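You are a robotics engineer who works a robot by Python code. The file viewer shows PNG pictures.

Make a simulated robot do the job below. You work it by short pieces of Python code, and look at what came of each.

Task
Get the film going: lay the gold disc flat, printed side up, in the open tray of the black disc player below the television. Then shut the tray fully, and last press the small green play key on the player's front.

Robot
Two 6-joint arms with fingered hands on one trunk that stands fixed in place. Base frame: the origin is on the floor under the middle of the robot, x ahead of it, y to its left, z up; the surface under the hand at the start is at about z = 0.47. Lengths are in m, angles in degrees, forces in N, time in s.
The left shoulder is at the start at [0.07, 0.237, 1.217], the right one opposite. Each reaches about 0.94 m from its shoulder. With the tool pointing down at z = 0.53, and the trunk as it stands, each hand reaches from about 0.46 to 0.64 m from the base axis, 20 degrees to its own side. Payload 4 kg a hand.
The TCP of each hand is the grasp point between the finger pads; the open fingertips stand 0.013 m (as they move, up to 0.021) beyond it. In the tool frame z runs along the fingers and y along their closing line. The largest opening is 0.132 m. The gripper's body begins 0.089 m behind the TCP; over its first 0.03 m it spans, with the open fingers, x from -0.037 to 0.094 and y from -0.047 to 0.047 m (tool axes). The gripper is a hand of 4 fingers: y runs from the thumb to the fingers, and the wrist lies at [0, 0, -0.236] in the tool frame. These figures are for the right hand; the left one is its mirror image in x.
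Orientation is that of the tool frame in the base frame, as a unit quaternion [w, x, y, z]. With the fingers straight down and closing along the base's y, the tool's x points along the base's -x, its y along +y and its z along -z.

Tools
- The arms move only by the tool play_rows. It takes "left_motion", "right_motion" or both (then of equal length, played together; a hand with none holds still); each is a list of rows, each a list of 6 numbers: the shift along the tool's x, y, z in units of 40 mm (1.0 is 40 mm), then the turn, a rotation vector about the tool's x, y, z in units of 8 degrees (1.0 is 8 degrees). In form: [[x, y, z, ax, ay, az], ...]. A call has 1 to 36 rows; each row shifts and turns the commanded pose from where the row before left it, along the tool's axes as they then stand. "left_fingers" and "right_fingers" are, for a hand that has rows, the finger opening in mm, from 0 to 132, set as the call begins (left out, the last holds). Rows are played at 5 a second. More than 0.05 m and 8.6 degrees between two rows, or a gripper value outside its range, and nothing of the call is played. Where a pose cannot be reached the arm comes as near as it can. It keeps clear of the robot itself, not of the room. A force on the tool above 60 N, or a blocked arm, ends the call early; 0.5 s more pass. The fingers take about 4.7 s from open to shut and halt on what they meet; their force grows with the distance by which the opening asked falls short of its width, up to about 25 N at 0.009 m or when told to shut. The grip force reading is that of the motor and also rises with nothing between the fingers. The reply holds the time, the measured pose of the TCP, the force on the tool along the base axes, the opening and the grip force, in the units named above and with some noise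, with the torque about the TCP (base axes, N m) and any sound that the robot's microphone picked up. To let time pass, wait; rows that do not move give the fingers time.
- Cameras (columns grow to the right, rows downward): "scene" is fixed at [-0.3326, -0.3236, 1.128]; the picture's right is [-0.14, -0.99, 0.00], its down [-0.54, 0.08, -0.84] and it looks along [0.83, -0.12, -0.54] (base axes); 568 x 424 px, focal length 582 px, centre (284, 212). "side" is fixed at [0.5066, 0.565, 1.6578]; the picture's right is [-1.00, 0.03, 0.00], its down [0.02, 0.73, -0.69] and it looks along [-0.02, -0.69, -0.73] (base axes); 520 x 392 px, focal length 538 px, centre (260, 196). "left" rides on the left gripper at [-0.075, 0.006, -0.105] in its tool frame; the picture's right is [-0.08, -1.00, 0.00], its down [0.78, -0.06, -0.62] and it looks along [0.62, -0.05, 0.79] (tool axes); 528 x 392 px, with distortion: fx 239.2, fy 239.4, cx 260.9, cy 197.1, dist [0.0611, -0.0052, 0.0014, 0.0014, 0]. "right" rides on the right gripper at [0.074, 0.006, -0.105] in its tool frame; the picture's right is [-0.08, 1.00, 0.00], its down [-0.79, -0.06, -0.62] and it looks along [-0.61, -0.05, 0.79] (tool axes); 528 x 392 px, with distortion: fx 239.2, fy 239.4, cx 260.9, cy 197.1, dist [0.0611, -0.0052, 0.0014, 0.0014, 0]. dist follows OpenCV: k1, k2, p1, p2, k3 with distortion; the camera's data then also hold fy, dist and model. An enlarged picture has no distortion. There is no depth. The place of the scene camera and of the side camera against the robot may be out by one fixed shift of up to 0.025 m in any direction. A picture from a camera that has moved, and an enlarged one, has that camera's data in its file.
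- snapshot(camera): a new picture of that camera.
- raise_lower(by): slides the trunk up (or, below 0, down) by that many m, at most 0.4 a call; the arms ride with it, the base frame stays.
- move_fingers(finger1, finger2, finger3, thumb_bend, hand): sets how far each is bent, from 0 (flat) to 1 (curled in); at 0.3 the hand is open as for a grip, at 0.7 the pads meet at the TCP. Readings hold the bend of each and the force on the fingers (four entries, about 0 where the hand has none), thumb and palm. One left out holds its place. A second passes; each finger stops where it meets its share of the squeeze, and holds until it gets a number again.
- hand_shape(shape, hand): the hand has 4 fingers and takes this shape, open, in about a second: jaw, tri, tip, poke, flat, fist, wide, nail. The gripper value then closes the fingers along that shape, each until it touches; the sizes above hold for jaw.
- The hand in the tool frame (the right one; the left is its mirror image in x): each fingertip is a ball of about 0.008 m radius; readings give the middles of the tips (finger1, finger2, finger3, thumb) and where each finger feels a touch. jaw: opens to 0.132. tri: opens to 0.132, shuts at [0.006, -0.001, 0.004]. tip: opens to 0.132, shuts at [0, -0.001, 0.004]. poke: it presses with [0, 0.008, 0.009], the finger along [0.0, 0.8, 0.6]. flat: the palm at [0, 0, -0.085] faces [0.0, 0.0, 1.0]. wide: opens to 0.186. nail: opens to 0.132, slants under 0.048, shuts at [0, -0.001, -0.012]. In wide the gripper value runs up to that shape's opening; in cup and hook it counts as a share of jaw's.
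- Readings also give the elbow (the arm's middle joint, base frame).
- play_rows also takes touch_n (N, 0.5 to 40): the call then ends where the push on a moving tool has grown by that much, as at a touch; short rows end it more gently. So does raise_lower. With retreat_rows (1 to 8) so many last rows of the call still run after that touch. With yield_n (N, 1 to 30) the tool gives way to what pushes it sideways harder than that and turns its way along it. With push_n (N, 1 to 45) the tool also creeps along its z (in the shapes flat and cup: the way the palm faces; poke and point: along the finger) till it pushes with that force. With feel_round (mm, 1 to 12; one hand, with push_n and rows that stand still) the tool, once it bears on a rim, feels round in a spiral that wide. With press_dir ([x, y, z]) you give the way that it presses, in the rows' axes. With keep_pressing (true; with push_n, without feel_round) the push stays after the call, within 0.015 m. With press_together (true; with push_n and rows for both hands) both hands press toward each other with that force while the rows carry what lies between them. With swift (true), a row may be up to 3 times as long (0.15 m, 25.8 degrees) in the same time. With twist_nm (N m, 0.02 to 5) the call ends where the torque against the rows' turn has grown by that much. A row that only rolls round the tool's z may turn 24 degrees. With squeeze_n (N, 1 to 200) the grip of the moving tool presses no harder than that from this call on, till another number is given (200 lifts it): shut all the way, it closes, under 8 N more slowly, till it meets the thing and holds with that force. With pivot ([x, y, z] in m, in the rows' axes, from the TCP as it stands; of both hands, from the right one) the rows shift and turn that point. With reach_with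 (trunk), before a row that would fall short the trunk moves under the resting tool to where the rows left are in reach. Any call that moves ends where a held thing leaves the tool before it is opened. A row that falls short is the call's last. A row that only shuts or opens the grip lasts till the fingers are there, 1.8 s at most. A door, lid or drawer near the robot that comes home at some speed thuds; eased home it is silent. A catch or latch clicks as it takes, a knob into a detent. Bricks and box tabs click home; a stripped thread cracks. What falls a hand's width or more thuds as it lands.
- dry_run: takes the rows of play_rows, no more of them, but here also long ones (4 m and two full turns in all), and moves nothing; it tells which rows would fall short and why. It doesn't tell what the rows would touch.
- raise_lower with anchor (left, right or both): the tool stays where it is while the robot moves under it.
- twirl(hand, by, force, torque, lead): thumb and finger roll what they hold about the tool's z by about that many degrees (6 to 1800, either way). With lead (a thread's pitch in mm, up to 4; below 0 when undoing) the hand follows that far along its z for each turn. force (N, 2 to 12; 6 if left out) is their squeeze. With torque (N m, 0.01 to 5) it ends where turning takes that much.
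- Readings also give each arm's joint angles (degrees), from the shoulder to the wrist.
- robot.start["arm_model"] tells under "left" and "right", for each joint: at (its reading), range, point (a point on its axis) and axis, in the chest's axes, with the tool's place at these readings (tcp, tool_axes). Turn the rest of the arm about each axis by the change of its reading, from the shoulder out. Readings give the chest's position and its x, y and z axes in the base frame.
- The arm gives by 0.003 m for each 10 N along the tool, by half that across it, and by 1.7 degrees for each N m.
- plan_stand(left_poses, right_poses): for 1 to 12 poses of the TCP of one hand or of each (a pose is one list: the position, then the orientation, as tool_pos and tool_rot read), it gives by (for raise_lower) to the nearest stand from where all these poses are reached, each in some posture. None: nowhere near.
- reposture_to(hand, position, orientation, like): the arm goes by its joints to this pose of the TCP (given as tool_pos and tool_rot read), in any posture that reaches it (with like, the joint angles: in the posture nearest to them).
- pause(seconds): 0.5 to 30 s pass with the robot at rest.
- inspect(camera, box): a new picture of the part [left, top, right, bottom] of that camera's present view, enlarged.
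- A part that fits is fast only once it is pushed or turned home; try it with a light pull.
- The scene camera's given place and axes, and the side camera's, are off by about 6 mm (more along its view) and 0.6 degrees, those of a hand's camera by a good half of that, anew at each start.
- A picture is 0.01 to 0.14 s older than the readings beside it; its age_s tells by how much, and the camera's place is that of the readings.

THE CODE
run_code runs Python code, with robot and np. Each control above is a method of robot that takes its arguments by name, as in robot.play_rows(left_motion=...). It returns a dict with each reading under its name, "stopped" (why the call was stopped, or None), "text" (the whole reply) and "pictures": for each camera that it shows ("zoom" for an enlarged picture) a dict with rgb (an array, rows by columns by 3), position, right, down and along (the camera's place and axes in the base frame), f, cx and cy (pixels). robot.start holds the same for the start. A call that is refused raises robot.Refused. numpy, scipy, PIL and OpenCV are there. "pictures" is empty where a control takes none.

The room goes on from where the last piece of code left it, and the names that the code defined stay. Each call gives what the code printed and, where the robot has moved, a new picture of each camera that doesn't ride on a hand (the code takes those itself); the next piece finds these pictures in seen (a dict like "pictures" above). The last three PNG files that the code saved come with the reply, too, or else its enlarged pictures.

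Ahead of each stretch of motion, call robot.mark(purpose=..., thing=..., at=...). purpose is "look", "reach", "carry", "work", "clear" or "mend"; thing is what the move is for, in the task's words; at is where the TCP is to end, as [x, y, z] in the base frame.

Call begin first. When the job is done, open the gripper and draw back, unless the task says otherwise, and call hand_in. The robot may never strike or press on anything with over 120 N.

Request:
begin()

```text
The code runs in /workdir/runs/start0.
time: 0.0
left_tool_pos: [0.5793, 0.2371, 0.7892]
left_tool_rot: [0.0, 0.0, 1.0, 0.0]
left_wrist_force: [-0.2, 0.0, -0.1]
left_wrist_torque: [0.03, 0.01, 0.02]
left_opening: 0.1319
left_grip_force: 0.0
left_shape: jaw
left_bend: [0.3, 0.3, 0.3, 0.3]
left_finger forces: [0.1, 0.1, 0.0, 0.0, 0.0, 0.0]
left_fingertips: [[-0.023, 0.0746, 0.0057], [-0.0001, 0.0739, 0.0042], [0.0231, 0.0734, 0.0053], [0.0003, -0.0767, 0.0045]]
left_joint angles: [26.1, 0.0, 0.0, 88.9, 0.0, -115.0, 90.0]
left_elbow: [0.2537, 0.2364, 0.9074]
right_tool_pos: [0.3963, -0.4864, 0.789]
right_tool_rot: [0.0, -0.001, 1.0, 0.0]
right_wrist_force: [-0.2, -0.1, 0.4]
right_wrist_torque: [0.0, -0.01, -0.03]
right_opening: 0.1319
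right_grip_force: 0.1
right_shape: jaw
right_bend: [0.3, 0.3, 0.3, 0.3]
right_finger forces: [0.0, 0.0, 0.1, 0.0, 0.1, 0.1]
right_fingertips: [[0.023, 0.0738, 0.0048], [0.0001, 0.0732, 0.0048], [-0.0224, 0.0743, 0.0054], [-0.0003, -0.0751, 0.0043]]
right_joint angles: [-13.9, 66.7, 0.0, 109.8, 63.6, -84.6, -71.8]
right_elbow: [0.0674, -0.5656, 1.0724]
trunk travel left (down, up): [-0.699, 0.241]
chest position: [0.0003, -0.0001, 1.2166]
chest axes: [[1.0, 0.0002, -0.0003], [-0.0002, 1.0, 0.0001], [0.0003, -0.0001, 1.0]]
at 0 s; pictures: scene, side
```

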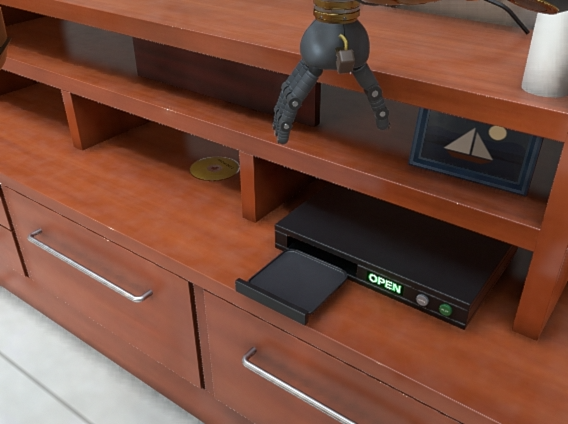

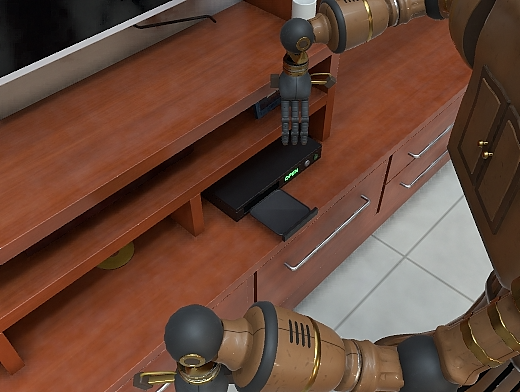

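```python
from PIL import Image
import json
print(robot.start.keys())
print(robot.start['arm_model'])
for k,v in robot.start['pictures'].items():
    print(k,{a:b for a,b in v.items() if a!='rgb'})
r=robot.inspect(camera='scene',box=[170,130,270,205])
print(r.keys(), {a:b for a,b in r['pictures']['zoom'].items() if a!='rgb'}, r['pictures']['zoom']['rgb'].shape)
Image.fromarray(r['pictures']['zoom']['rgb']).save('a.png')
z_scene_disc=r['pictures']['zoom']
r=robot.inspect(camera='side',box=[75,225,155,285])
z_side_disc=r['pictures']['zoom']
Image.fromarray(r['pictures']['zoom']['rgb']).save('b.png')
r=robot.inspect(camera='scene',box=[225,170,485,364])
z_scene_pl=r['pictures']['zoom']
Image.fromarray(r['pictures']['zoom']['rgb']).save('c.png')
```

```text
dict_keys(['stopped', 'text', 'time', 'left_tool_pos', 'left_tool_rot', 'left_wrist_force', 'left_wrist_torque', 'left_opening', 'left_grip_force', 'left_shape', 'left_bend', 'left_finger forces', 'left_fingertips', 'left_joint angles', 'left_elbow', 'right_tool_pos', 'right_tool_rot', 'right_wrist_force', 'right_wrist_torque', 'right_opening', 'right_grip_force', 'right_shape', 'right_bend', 'right_finger forces', 'right_fingertips', 'right_joint angles', 'right_elbow', 'trunk travel left (down, up)', 'chest position', 'chest axes', 'pictures', 'arm_model'])
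{'left': {'at': [26.14, 0.0, 0.0, 88.88, 0.0, -115.02, 90.0], 'range': [[-66.0, 170.0], [-23.0, 147.0], [0.0, 0.0], [2.0, 144.0], [-164.0, 164.0], [-115.0, 115.0], [-172.0, 172.0]], 'point': [[0.0697, 0.1639, 0.0003], [0.0697, 0.2368, 0.0003], [0.1171, 0.2368, -0.0963], [0.2557, 0.2368, -0.3076], [0.368, 0.2368, -0.2897], [0.5785, 0.2368, -0.1914], [0.5785, 0.2368, -0.2464]], 'axis': [[0.0, -1.0, 0.0001], [0.8976, 0.0, 0.4409], [0.0, 0.0, 0.0], [0.0, -1.0, 0.0], [-0.906, 0.0, -0.4232], [0.0, -1.0, 0.0], [-0.0002, 0.0, 1.0]], 'slides': [False, False, False, False, False, False, False], 'tcp': [0.5785, 0.2368, -0.4278], 'tool_axes': [[-1.0, 0.0, -0.0002], [0.0, 1.0, 0.0], [0.0002, 0.0, -1.0]]}, 'right': {'at': [-13.85, 66.69, 0.0, 109.84, 63.6, -84.58, -71.79], 'range': [[-66.0, 170.0], [-23.0, 147.0], [0.0, 0.0], [2.0, 144.0], [-164.0, 164.0], [-115.0, 115.0], [-172.0, 172.0]], 'point': [[0.0697, -0.1637, 0.0003], [0.0697, -0.2366, 0.0003], [0.0595, -0.3354, -0.041], [0.0661, -0.5658, -0.1449], [0.177, -0.5587, -0.1691], [0.3966, -0.4863, -0.191], [0.3966, -0.4863, -0.246]], 'axis': [[0.0, -1.0, 0.0001], [-0.971, 0.0, 0.2391], [0.0, 0.0, 0.0], [0.2196, -0.3957, 0.8917], [0.9455, 0.3116, -0.0946], [0.313, -0.9497, 0.0001], [-0.0001, -0.0001, -1.0]], 'slides': [False, False, False, False, False, False, False], 'tcp': [0.3966, -0.4864, -0.4274], 'tool_axes': [[-1.0, -0.0005, 0.0001], [-0.0005, 1.0, -0.0001], [-0.0001, -0.0001, -1.0]]}}
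scene {'position': array([-0.3326, -0.3236,  1.128 ]), 'right': array([-0.1394, -0.9902,  0.    ]), 'down': array([-0.5352,  0.0754, -0.8414]), 'along': array([ 0.8331, -0.1173, -0.5405]), 'f': 582.5, 'cx': 284.0, 'cy': 212.0, 'age_s': 0.083}
right {'position': array([ 0.3216, -0.479 ,  0.8945]), 'right': array([ 0.0753,  0.9972, -0.0015]), 'down': array([ 0.7846, -0.0583,  0.6172]), 'along': array([ 0.6154, -0.0477, -0.7867]), 'f': 239.2, 'cx': 260.9, 'cy': 197.1, 'fy': 239.4, 'dist': array([ 0.0611, -0.0052,  0.0014,  0.0014,  0.    ]), 'model': 'radial', 'age_s': 0.049}
left {'position': array([0.6522, 0.2436, 0.8921]), 'right': array([ 7.870e-02, -9.969e-01, -9.000e-04]), 'down': array([-0.7847, -0.0625,  0.6166]), 'along': array([-0.6148, -0.0478, -0.7872]), 'f': 239.2, 'cx': 260.9, 'cy': 197.1, 'fy': 239.4, 'dist': array([ 0.0611, -0.0052,  0.0014,  0.0014,  0.    ]), 'model': 'radial', 'age_s': 0.024}
side {'position': array([0.5066, 0.565 , 1.6578]), 'right': array([-0.9997,  0.0254,  0.    ]), 'down': array([ 0.0185,  0.7271, -0.6863]), 'along': array([-0.0174, -0.6861, -0.7273]), 'f': 538.5, 'cx': 260.0, 'cy': 196.0, 'age_s': 0.069}
dict_keys(['stopped', 'text', '5.65 times; it has an f, cx and cy of its own', 'pictures']) {'position': array([-0.3326, -0.3236,  1.128 ]), 'right': array([-0.1394, -0.9902,  0.    ]), 'down': array([-0.5352,  0.0754, -0.8414]), 'along': array([ 0.8331, -0.1173, -0.5405]), 'f': 3292.9, 'cx': 645.8, 'cy': 463.6, 'age_s': 0.083} (424, 568, 3)
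at 0 s; pictures: a.png, b.png, c.png
```

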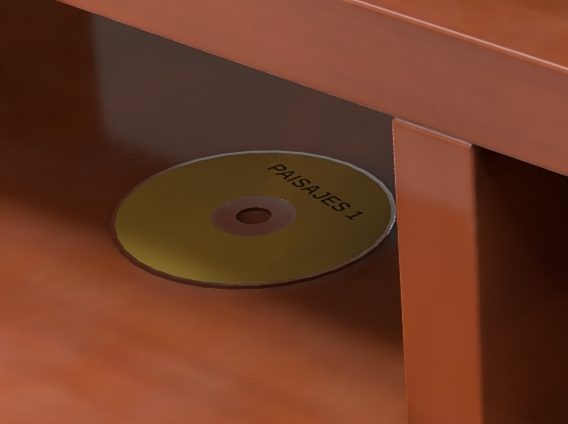

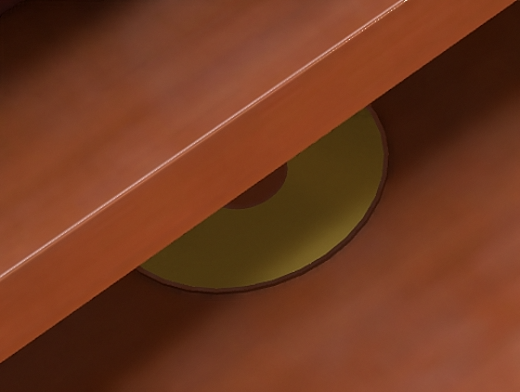

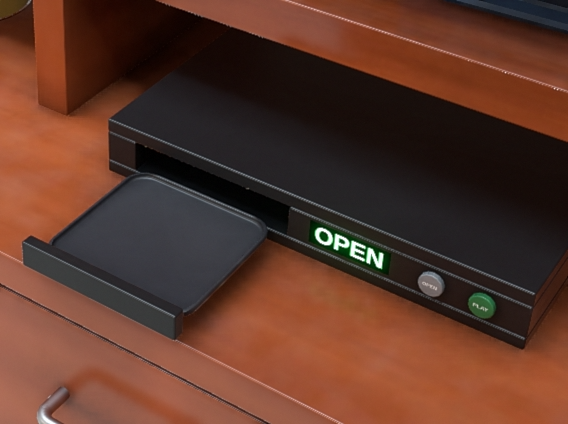

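```python
P0=robot.start['pictures']
for c in ['left','right']:
    r=robot.snapshot(camera=c)
    Image.fromarray(r['pictures'][c]['rgb']).resize((1056,784),Image.LANCZOS).save(c+'.png')
Image.fromarray(P0['scene']['rgb']).resize((1136,848),Image.LANCZOS).save('c.png')
```

```text
at 0 s; pictures: left.png, right.png, c.png
```

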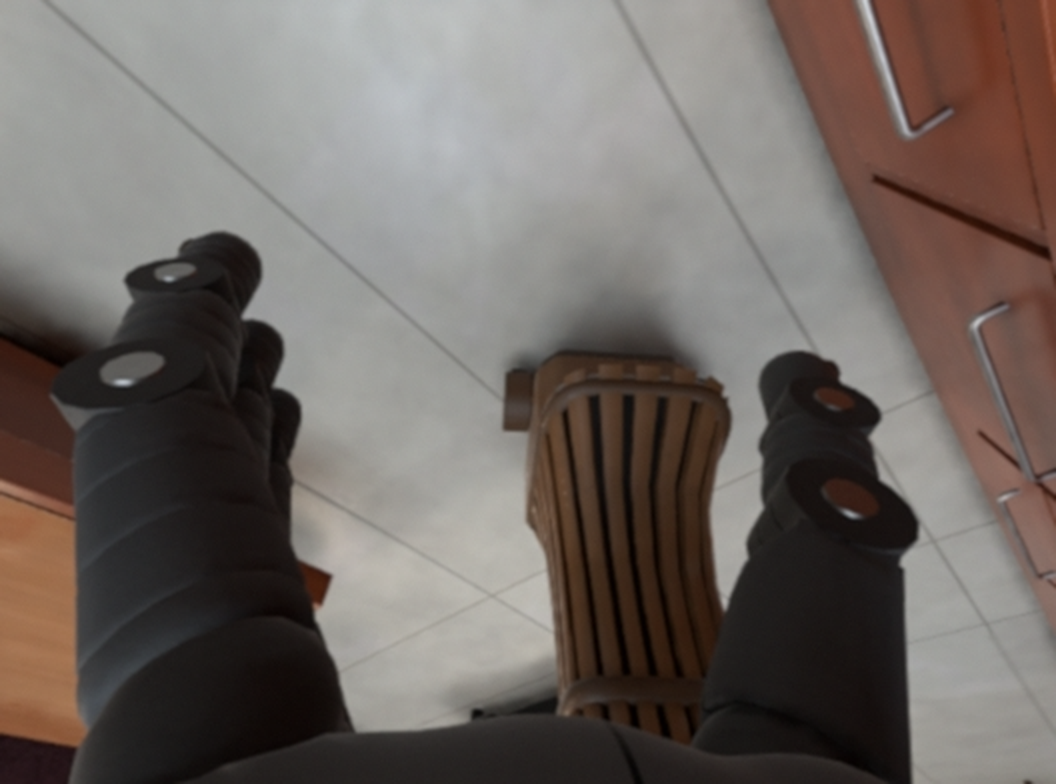

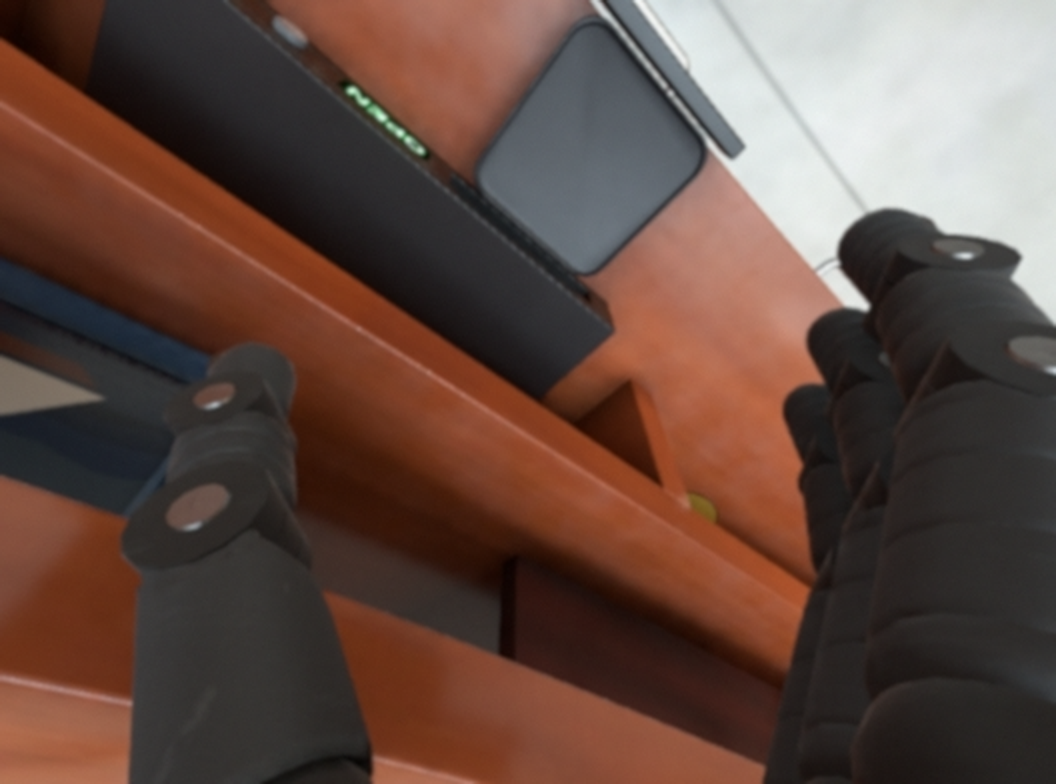

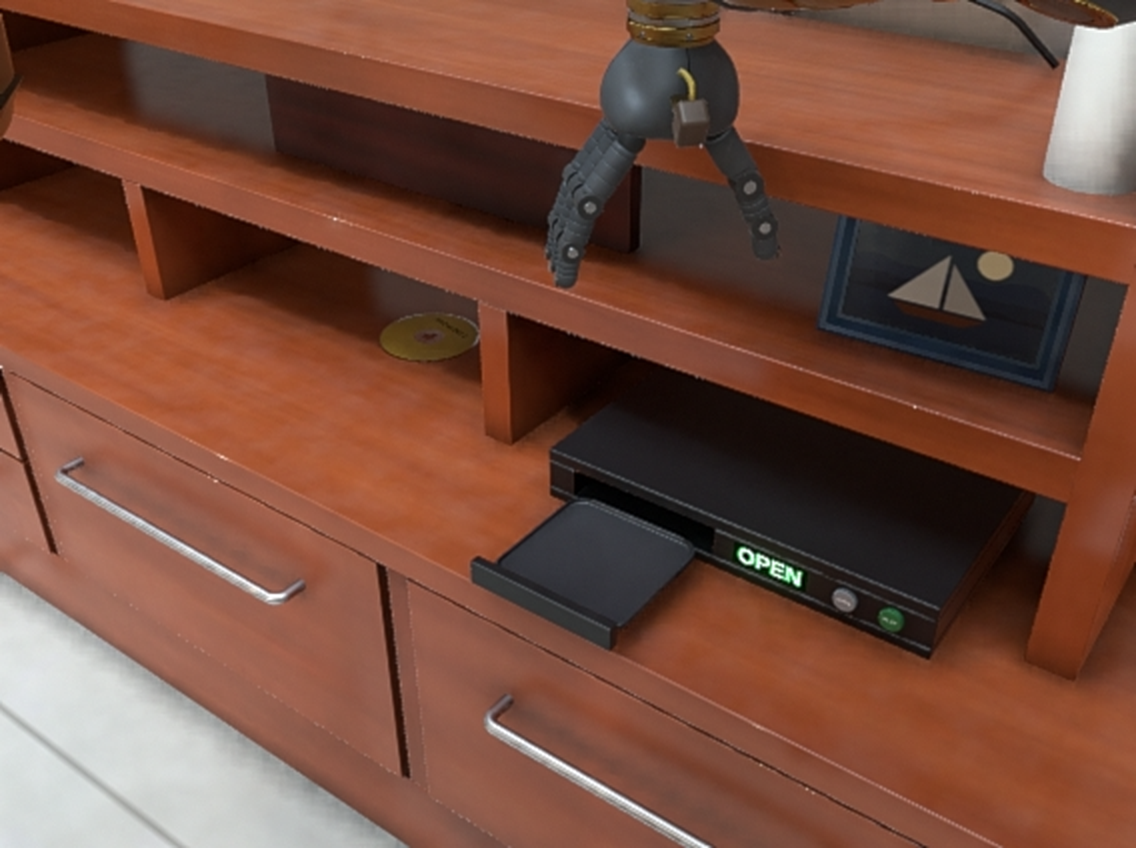

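```python
import cv2
from scipy.spatial.transform import Rotation as Rot
def ray(c,u,v):
    if 'dist' in c and c.get('dist') is not None:
        K=np.array([[c['f'],0,c['cx']],[0,c.get('fy',c['f']),c['cy']],[0,0,1]])
        p=cv2.undistortPoints(np.array([[[u,v]]],float),K,np.array(c['dist'],float))[0,0]
    else: p=np.array([(u-c['cx'])/c['f'],(v-c['cy'])/c['f']])
    d=p[0]*np.array(c['right'])+p[1]*np.array(c['down'])+np.array(c['along'])
    return np.array(c['position']),d/np.linalg.norm(d)
def onz(c,u,v,z):
    o,d=ray(c,u,v); return o+d*(z-o[2])/d[2]
def tri(*obs):
    A=np.zeros((3,3));b=np.zeros(3);R=[ray(*o) for o in obs]
    for o,d in R:
        M=np.eye(3)-np.outer(d,d);A+=M;b+=M@o
    p=np.linalg.solve(A,b)
    return p,[round(float(np.linalg.norm(np.cross(p-o,d))),4) for o,d in R]
def proj(c,p):
    p=np.atleast_2d(p)-np.array(c['position'])
    q=np.stack([p@np.array(c['right']),p@np.array(c['down']),p@np.array(c['along'])],1)
    if 'dist' in c and c.get('dist') is not None:
        K=np.array([[c['f'],0,c['cx']],[0,c.get('fy',c['f']),c['cy']],[0,0,1]])
        return cv2.projectPoints(q,np.zeros(3),np.zeros(3),K,np.array(c['dist'],float))[0][:,0]
    return np.stack([c['f']*q[:,0]/q[:,2]+c['cx'],c['f']*q[:,1]/q[:,2]+c['cy']],1)
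def zoom(cam,box,name=None,s=2):
    z=robot.inspect(camera=cam,box=box)['pictures']['zoom']
    if name:
        im=Image.fromarray(z['rgb']); im.resize((im.width*s,im.height*s),Image.LANCZOS).save(name)
    return z
np.set_printoptions(precision=4,suppress=True)
zs1=zoom('side',[180,130,340,250],'a.png')
zc1=zoom('scene',[225,200,385,330],'b.png')
Image.fromarray(P0['side']['rgb']).resize((1040,784),Image.LANCZOS).save('c.png')
for z in (zs1,zc1): print(z['f'],z['cx'],z['cy'],z['rgb'].shape)
```

```text
1750.1 260.0 215.5 (392, 520, 3)
1899.7 215.5 39.1 (424, 568, 3)
at 0 s; pictures: a.png, b.png, c.png
```

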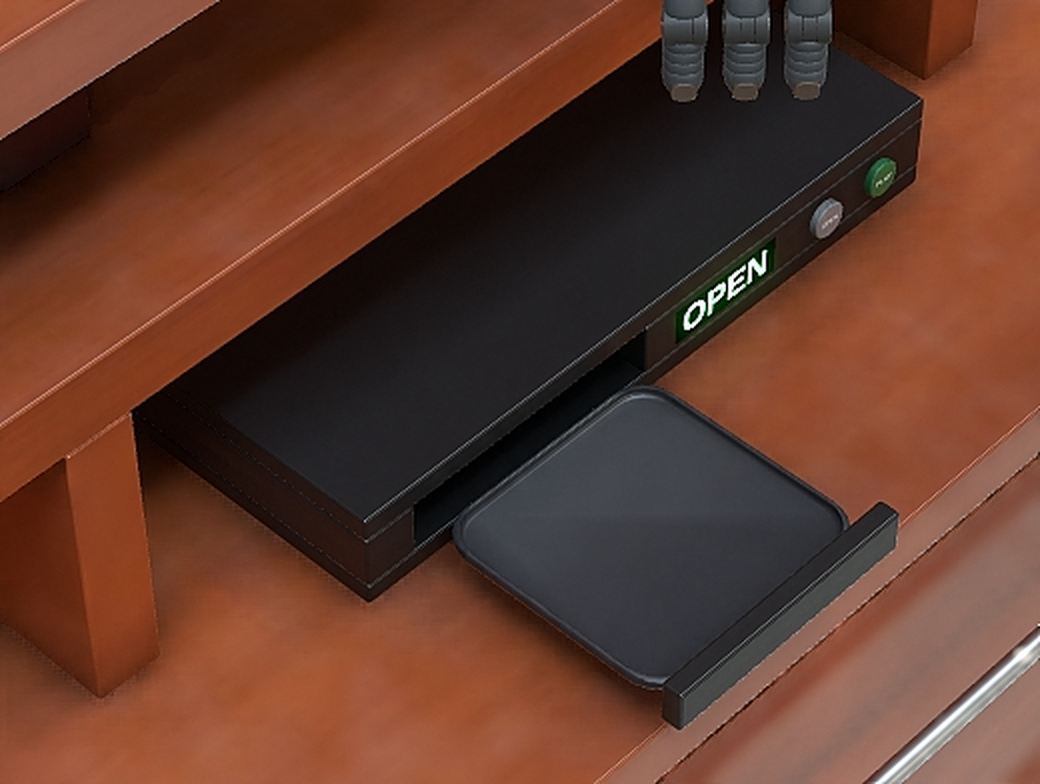

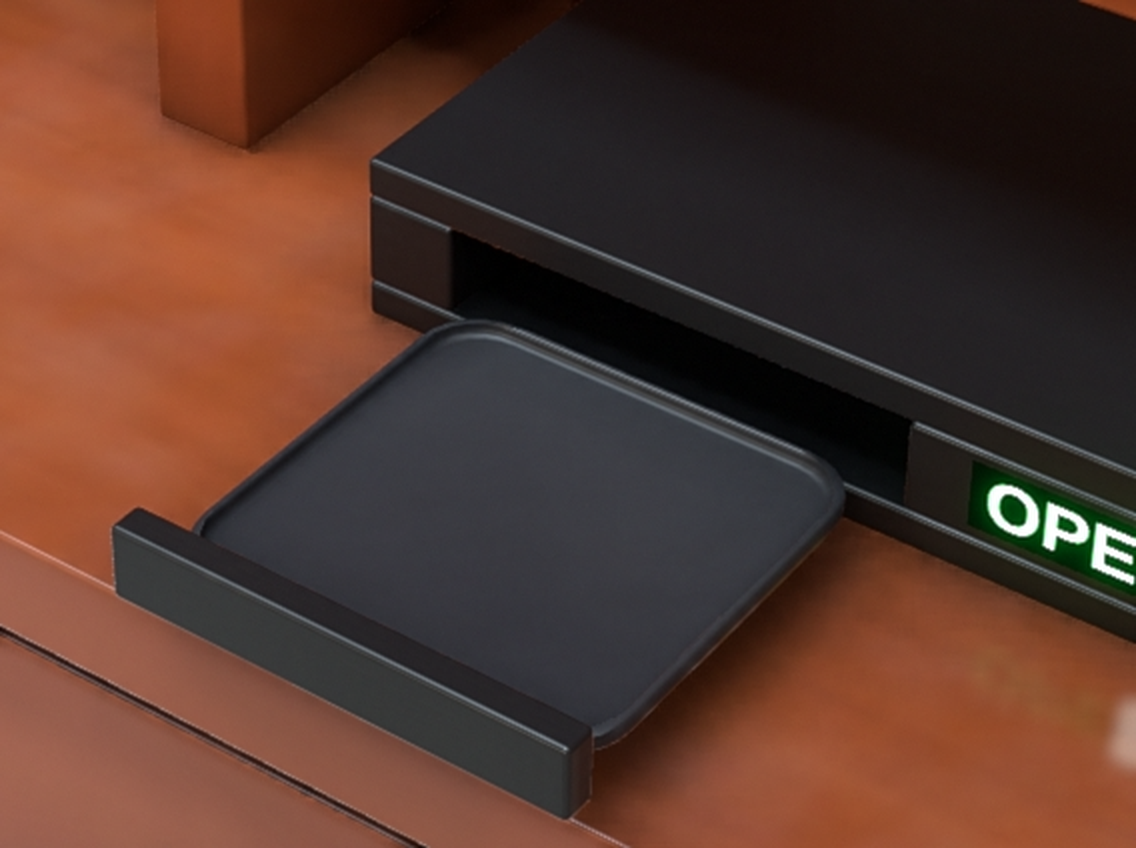

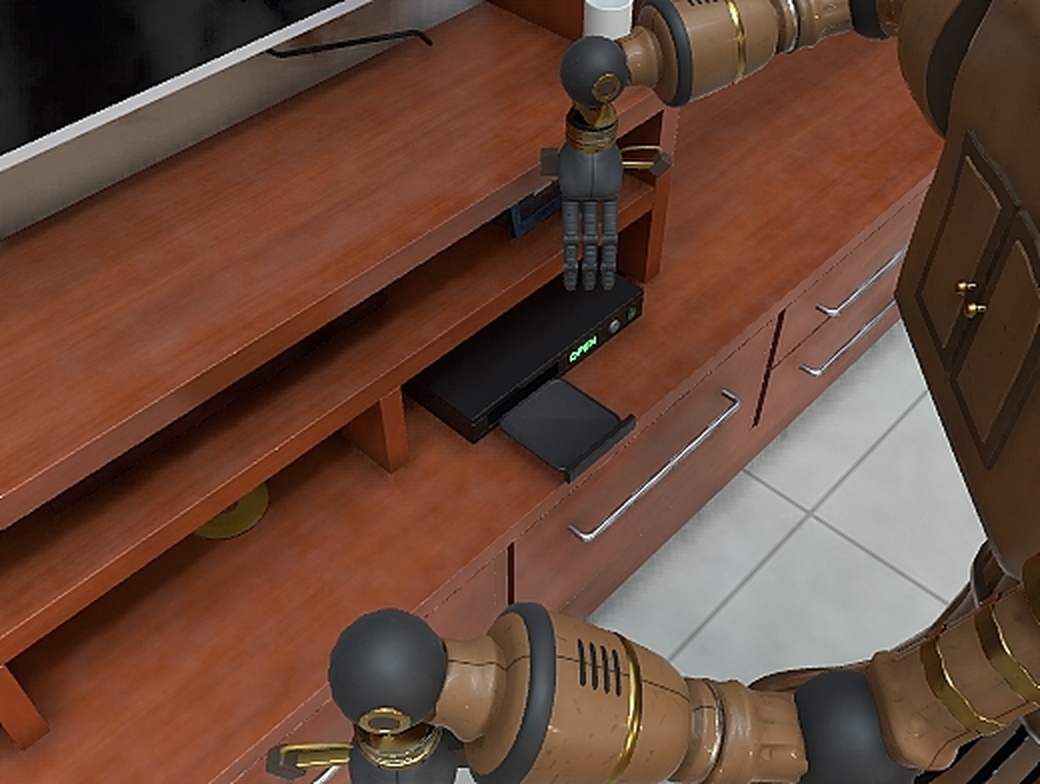

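```python
H=lambda c,u,v:(c,(u+.5)/2-.5,(v+.5)/2-.5)
sc,sd,rc=P0['scene'],P0['side'],P0['right']
pts={
'pl top left':[H(zs1,366,524),H(zc1,372,161)],
'pl bot left':[H(zs1,369,601),H(zc1,373,311)],
'pl top right':[H(zs1,922,98),H(sc,938,609)],
'pl bot right':[H(zs1,916,178),H(sc,930,658)],
'play':[H(zs1,883,179),(z_scene_pl,480.5,307)],
'open':[H(zs1,829,220),(z_scene_pl,429.5,286)],
'bezel TL front':[H(zs1,681,696),H(zc1,113,527)],
'bezel BL front':[H(zs1,681,729),H(zc1,116,592)],
'bezel TR front':[H(zs1,897,513),H(zc1,569,751)],
'bezel BR front':[H(zs1,896,546),H(zc1,567,820)],
'bezel TR back':[H(zs1,880,502),H(zc1,592,727)],
'div BL':[H(zs1,101,697),H(zc1,162,113)],
'div BR':[H(zs1,159,654),H(zc1,248,149)],
'div TL':[H(zs1,66,457),(z_scene_disc,393,118)],
'div TR':[H(zs1,131,413),(z_scene_disc,473,146)],
'post BL':[H(zs1,925,79),H(sc,1027,660)],
'post BR':[H(zs1,973,43),H(sc,1076,679)],
'disc':[(z_side_disc,243,176),(z_scene_disc,253.5,215.5)],
'div2 BR':[H(sd,48,731),H(sc,165,298)],
}
T={}
for k,o in pts.items():
    T[k],e=tri(*o); print(k,T[k],e, proj(rc,T[k])*2+.5)
zr1=zoom('right',[215,0,395,135],'a.png')
zr2=zoom('right',[250,130,430,280],'b.png')
zr3=zoom('right',[90,0,270,135],'c.png')
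```

```text
pl top left [ 0.5457 -0.4336  0.5365] [0.0049, 0.0049] [[594.3196 339.8137]]
pl bot left [ 0.5458 -0.4338  0.4849] [0.0054, 0.0054] [[587.8553 311.3371]]
pl top right [ 0.2811 -0.6917  0.5457] [0.0051, 0.0051] [[ 97.9837 -69.6667]]
pl bot right [ 0.28   -0.6928  0.495 ] [0.0035, 0.0035] [[154.684  -60.3105]]
play [ 0.3003 -0.6658  0.5185] [0.0044, 0.0044] [[198.6012 -16.9369]]
open [ 0.3283 -0.6386  0.5173] [0.0048, 0.0048] [[267.7576  42.888 ]]
bezel TL front [ 0.4148 -0.3506  0.5198] [0.0039, 0.0039] [[714.1987 160.5991]]
bezel BL front [ 0.4142 -0.3502  0.4987] [0.0036, 0.0036] [[706.216  152.8712]]
bezel TR front [ 0.3153 -0.4492  0.5221] [0.0033, 0.0033] [[574.1172 -13.1717]]
bezel BR front [ 0.3143 -0.4488  0.5011] [0.0031, 0.0031] [[572.0324 -14.5892]]
bezel TR back [ 0.3222 -0.4558  0.5223] [0.0032, 0.0032] [[562.9743   4.1281]]
div BL [ 0.6603 -0.3827  0.4839] [0.0061, 0.0061] [[633.7384 400.8388]]
div BR [ 0.6367 -0.4069  0.4834] [0.0057, 0.0057] [[612.1601 384.7521]]
div TL [ 0.6612 -0.3824  0.6343] [0.0068, 0.0068] [[666.9712 513.2795]]
div TR [ 0.6368 -0.4066  0.6341] [0.0063, 0.0063] [[639.7867 495.2478]]
post BL [ 0.268  -0.7661  0.4948] [0.0037, 0.0037] [[ 12.4164 -84.3887]]
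post BR [ 0.2413 -0.791   0.4972] [0.0033, 0.0033] [[ -80.8497 -158.2601]]
disc [ 0.8832 -0.3354  0.4823] [0.0073, 0.0073] [[658.0669 524.5827]]
div2 BR [ 1.0349 -0.0131  0.4799] [0.0074, 0.0074] [[869.9574 580.3697]]
at 0 s; pictures: a.png, b.png, c.png
```

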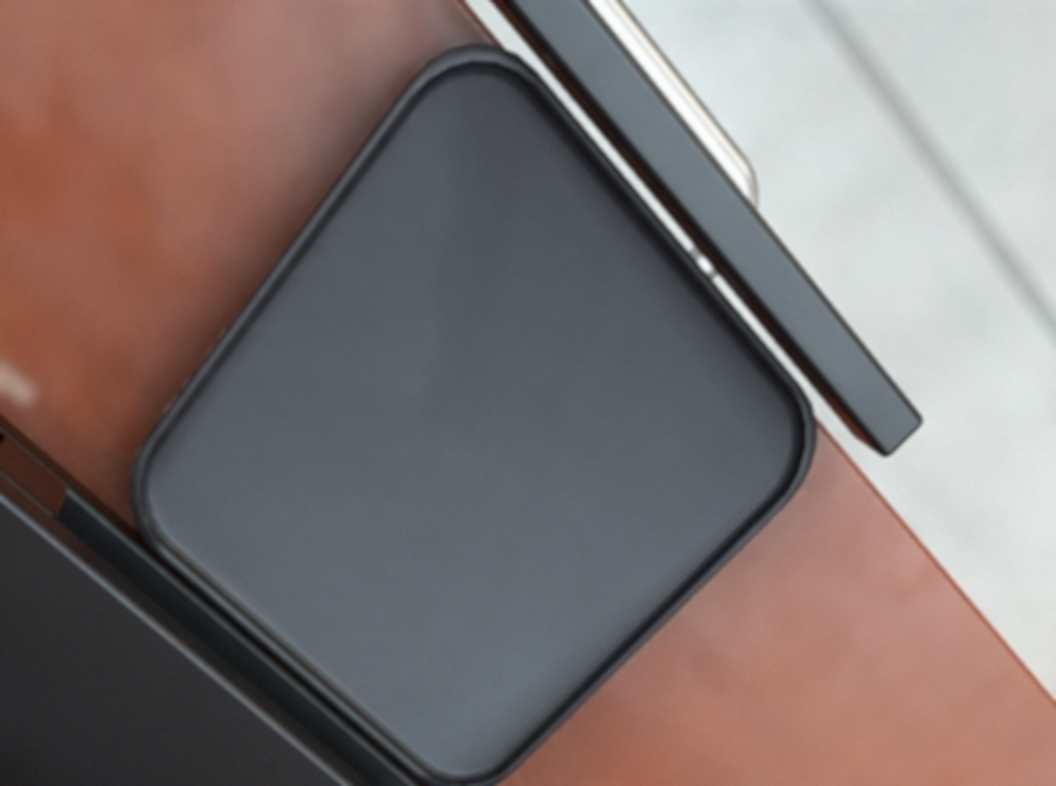

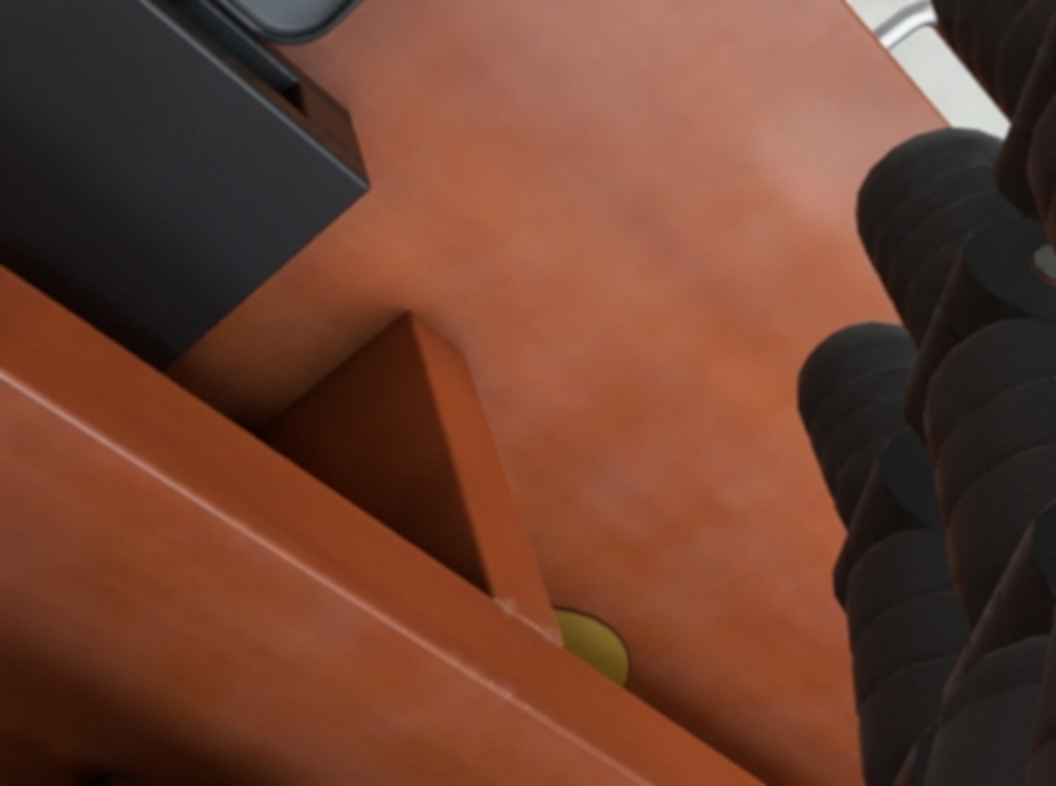

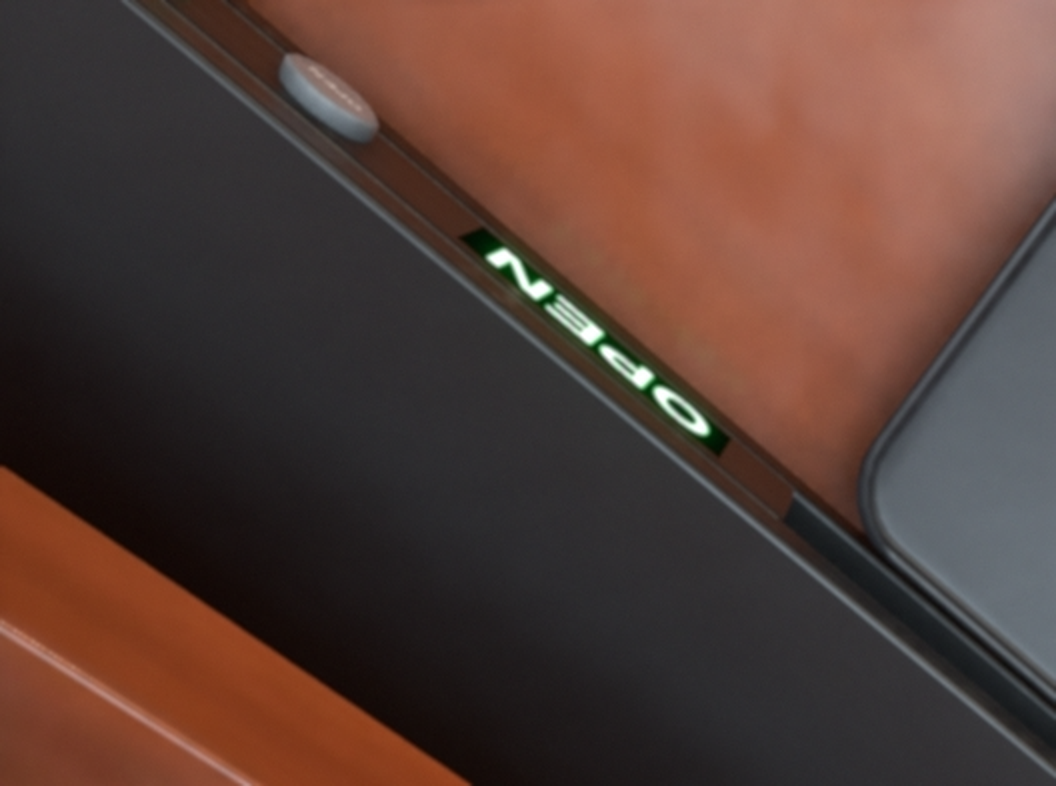

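```python
zc2=zoom('scene',[260,50,400,155],'a.png')
zs2=zoom('side',[250,85,340,153],'b.png')
zs3=zoom('side',[0,190,200,340],'c.png')
def Rq(q): return Rot.from_quat([q[1],q[2],q[3],q[0]]).as_matrix()
def qR(R):
    q=Rot.from_matrix(R).as_quat(); return [q[3],q[0],q[1],q[2]]
s=robot.start
tips=np.array([[0.023,0.074,0.005],[0,0.074,0.005],[-0.023,0.074,0.005],[0,-0.076,0.004]])
tw=tips@Rq(s['right_tool_rot']).T+np.array(s['right_tool_pos'])
print(tw); print(proj(zc2,tw)*2); print(proj(zs2,tw)*2); print(proj(rc,tw)*2)
```

```text
[[ 0.3732 -0.4124  0.784 ]
 [ 0.3962 -0.4124  0.784 ]
 [ 0.4192 -0.4124  0.784 ]
 [ 0.3965 -0.5624  0.785 ]]
[[133.9842 738.7498]
 [116.4338 680.2807]
 [ 99.7008 624.5347]
 [969.1641 622.9586]]
[[631.6113 741.3377]
 [522.6498 743.3383]
 [413.6164 745.3403]
 [475.1192 299.0443]]
[[821.742  259.7769]
 [793.8592 343.1995]
 [772.3725 409.465 ]
 [245.4719 380.1344]]
at 0 s; pictures: a.png, b.png, c.png
```

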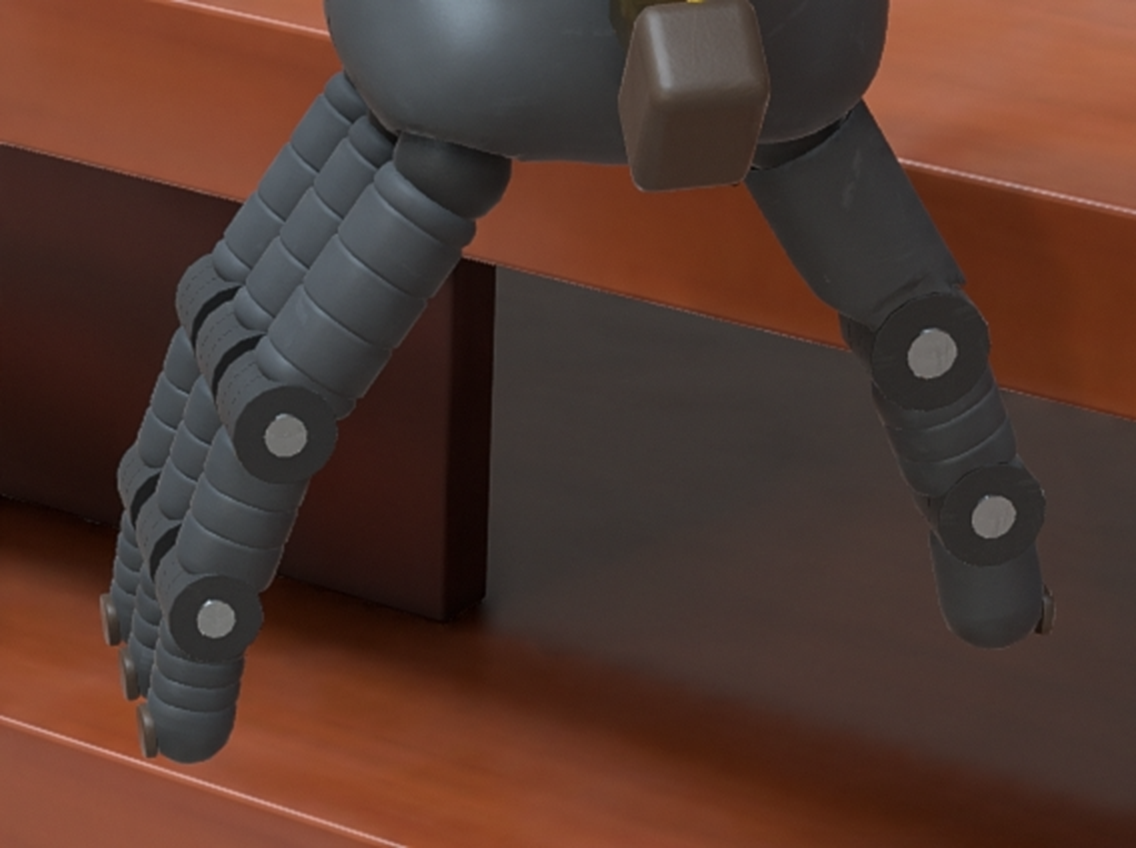

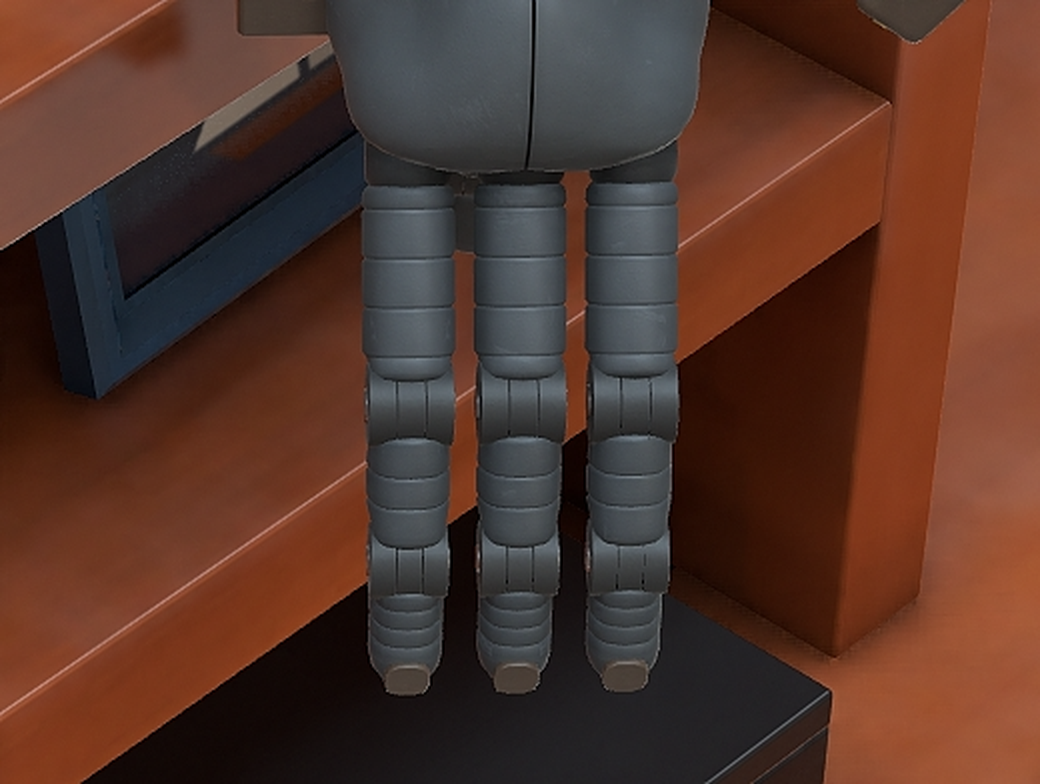

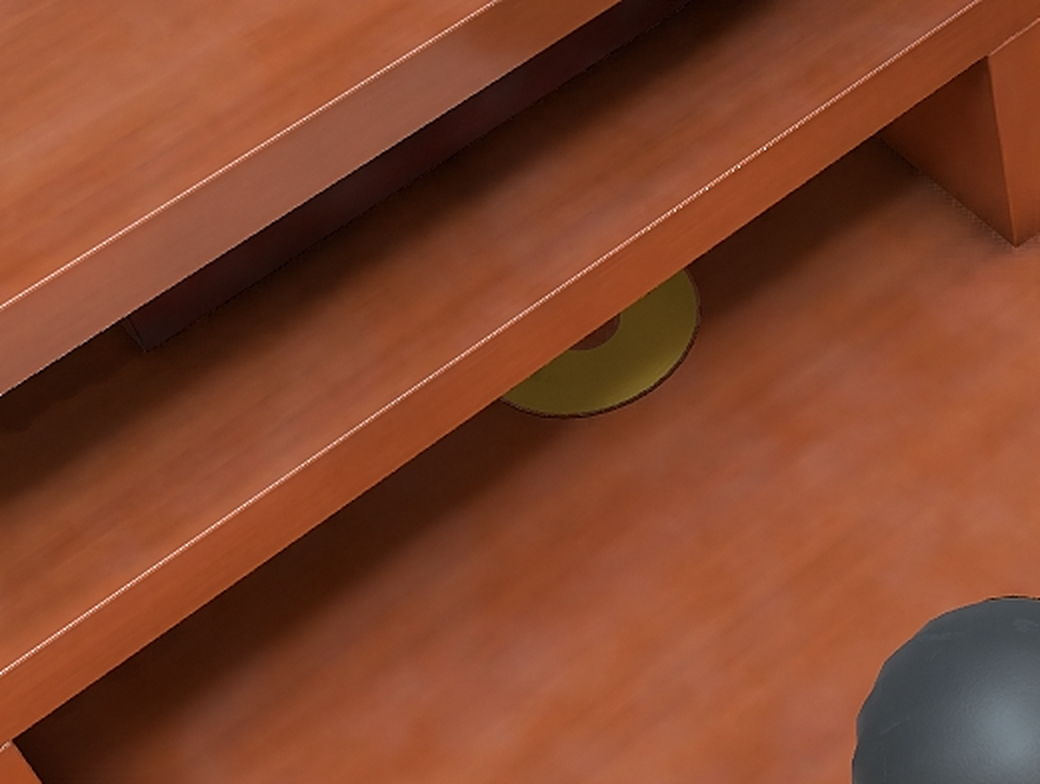

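```python
zr4=zoom('right',[340,90,528,230],'a.png')
zr5=zoom('right',[40,150,228,290],'b.png')
zl1=zoom('left',[20,100,208,240],'c.png')
for z in (zr4,zr5,zl1): print(z['f'],z['cx'],z['cy'],z['position'],z['along'],z['right'])
```

```text
681.9 -203.7 299.9 [ 0.3216 -0.479   0.8945] [ 0.6154 -0.0477 -0.7867] [ 0.0753  0.9972 -0.0015]
677.3 610.2 132.8 [ 0.3216 -0.479   0.8945] [ 0.6154 -0.0477 -0.7867] [ 0.0753  0.9972 -0.0015]
677.3 663.4 272.0 [0.6522 0.2436 0.8921] [-0.6148 -0.0478 -0.7872] [ 0.0787 -0.9969 -0.0009]
at 0 s; pictures: a.png, b.png, c.png
```

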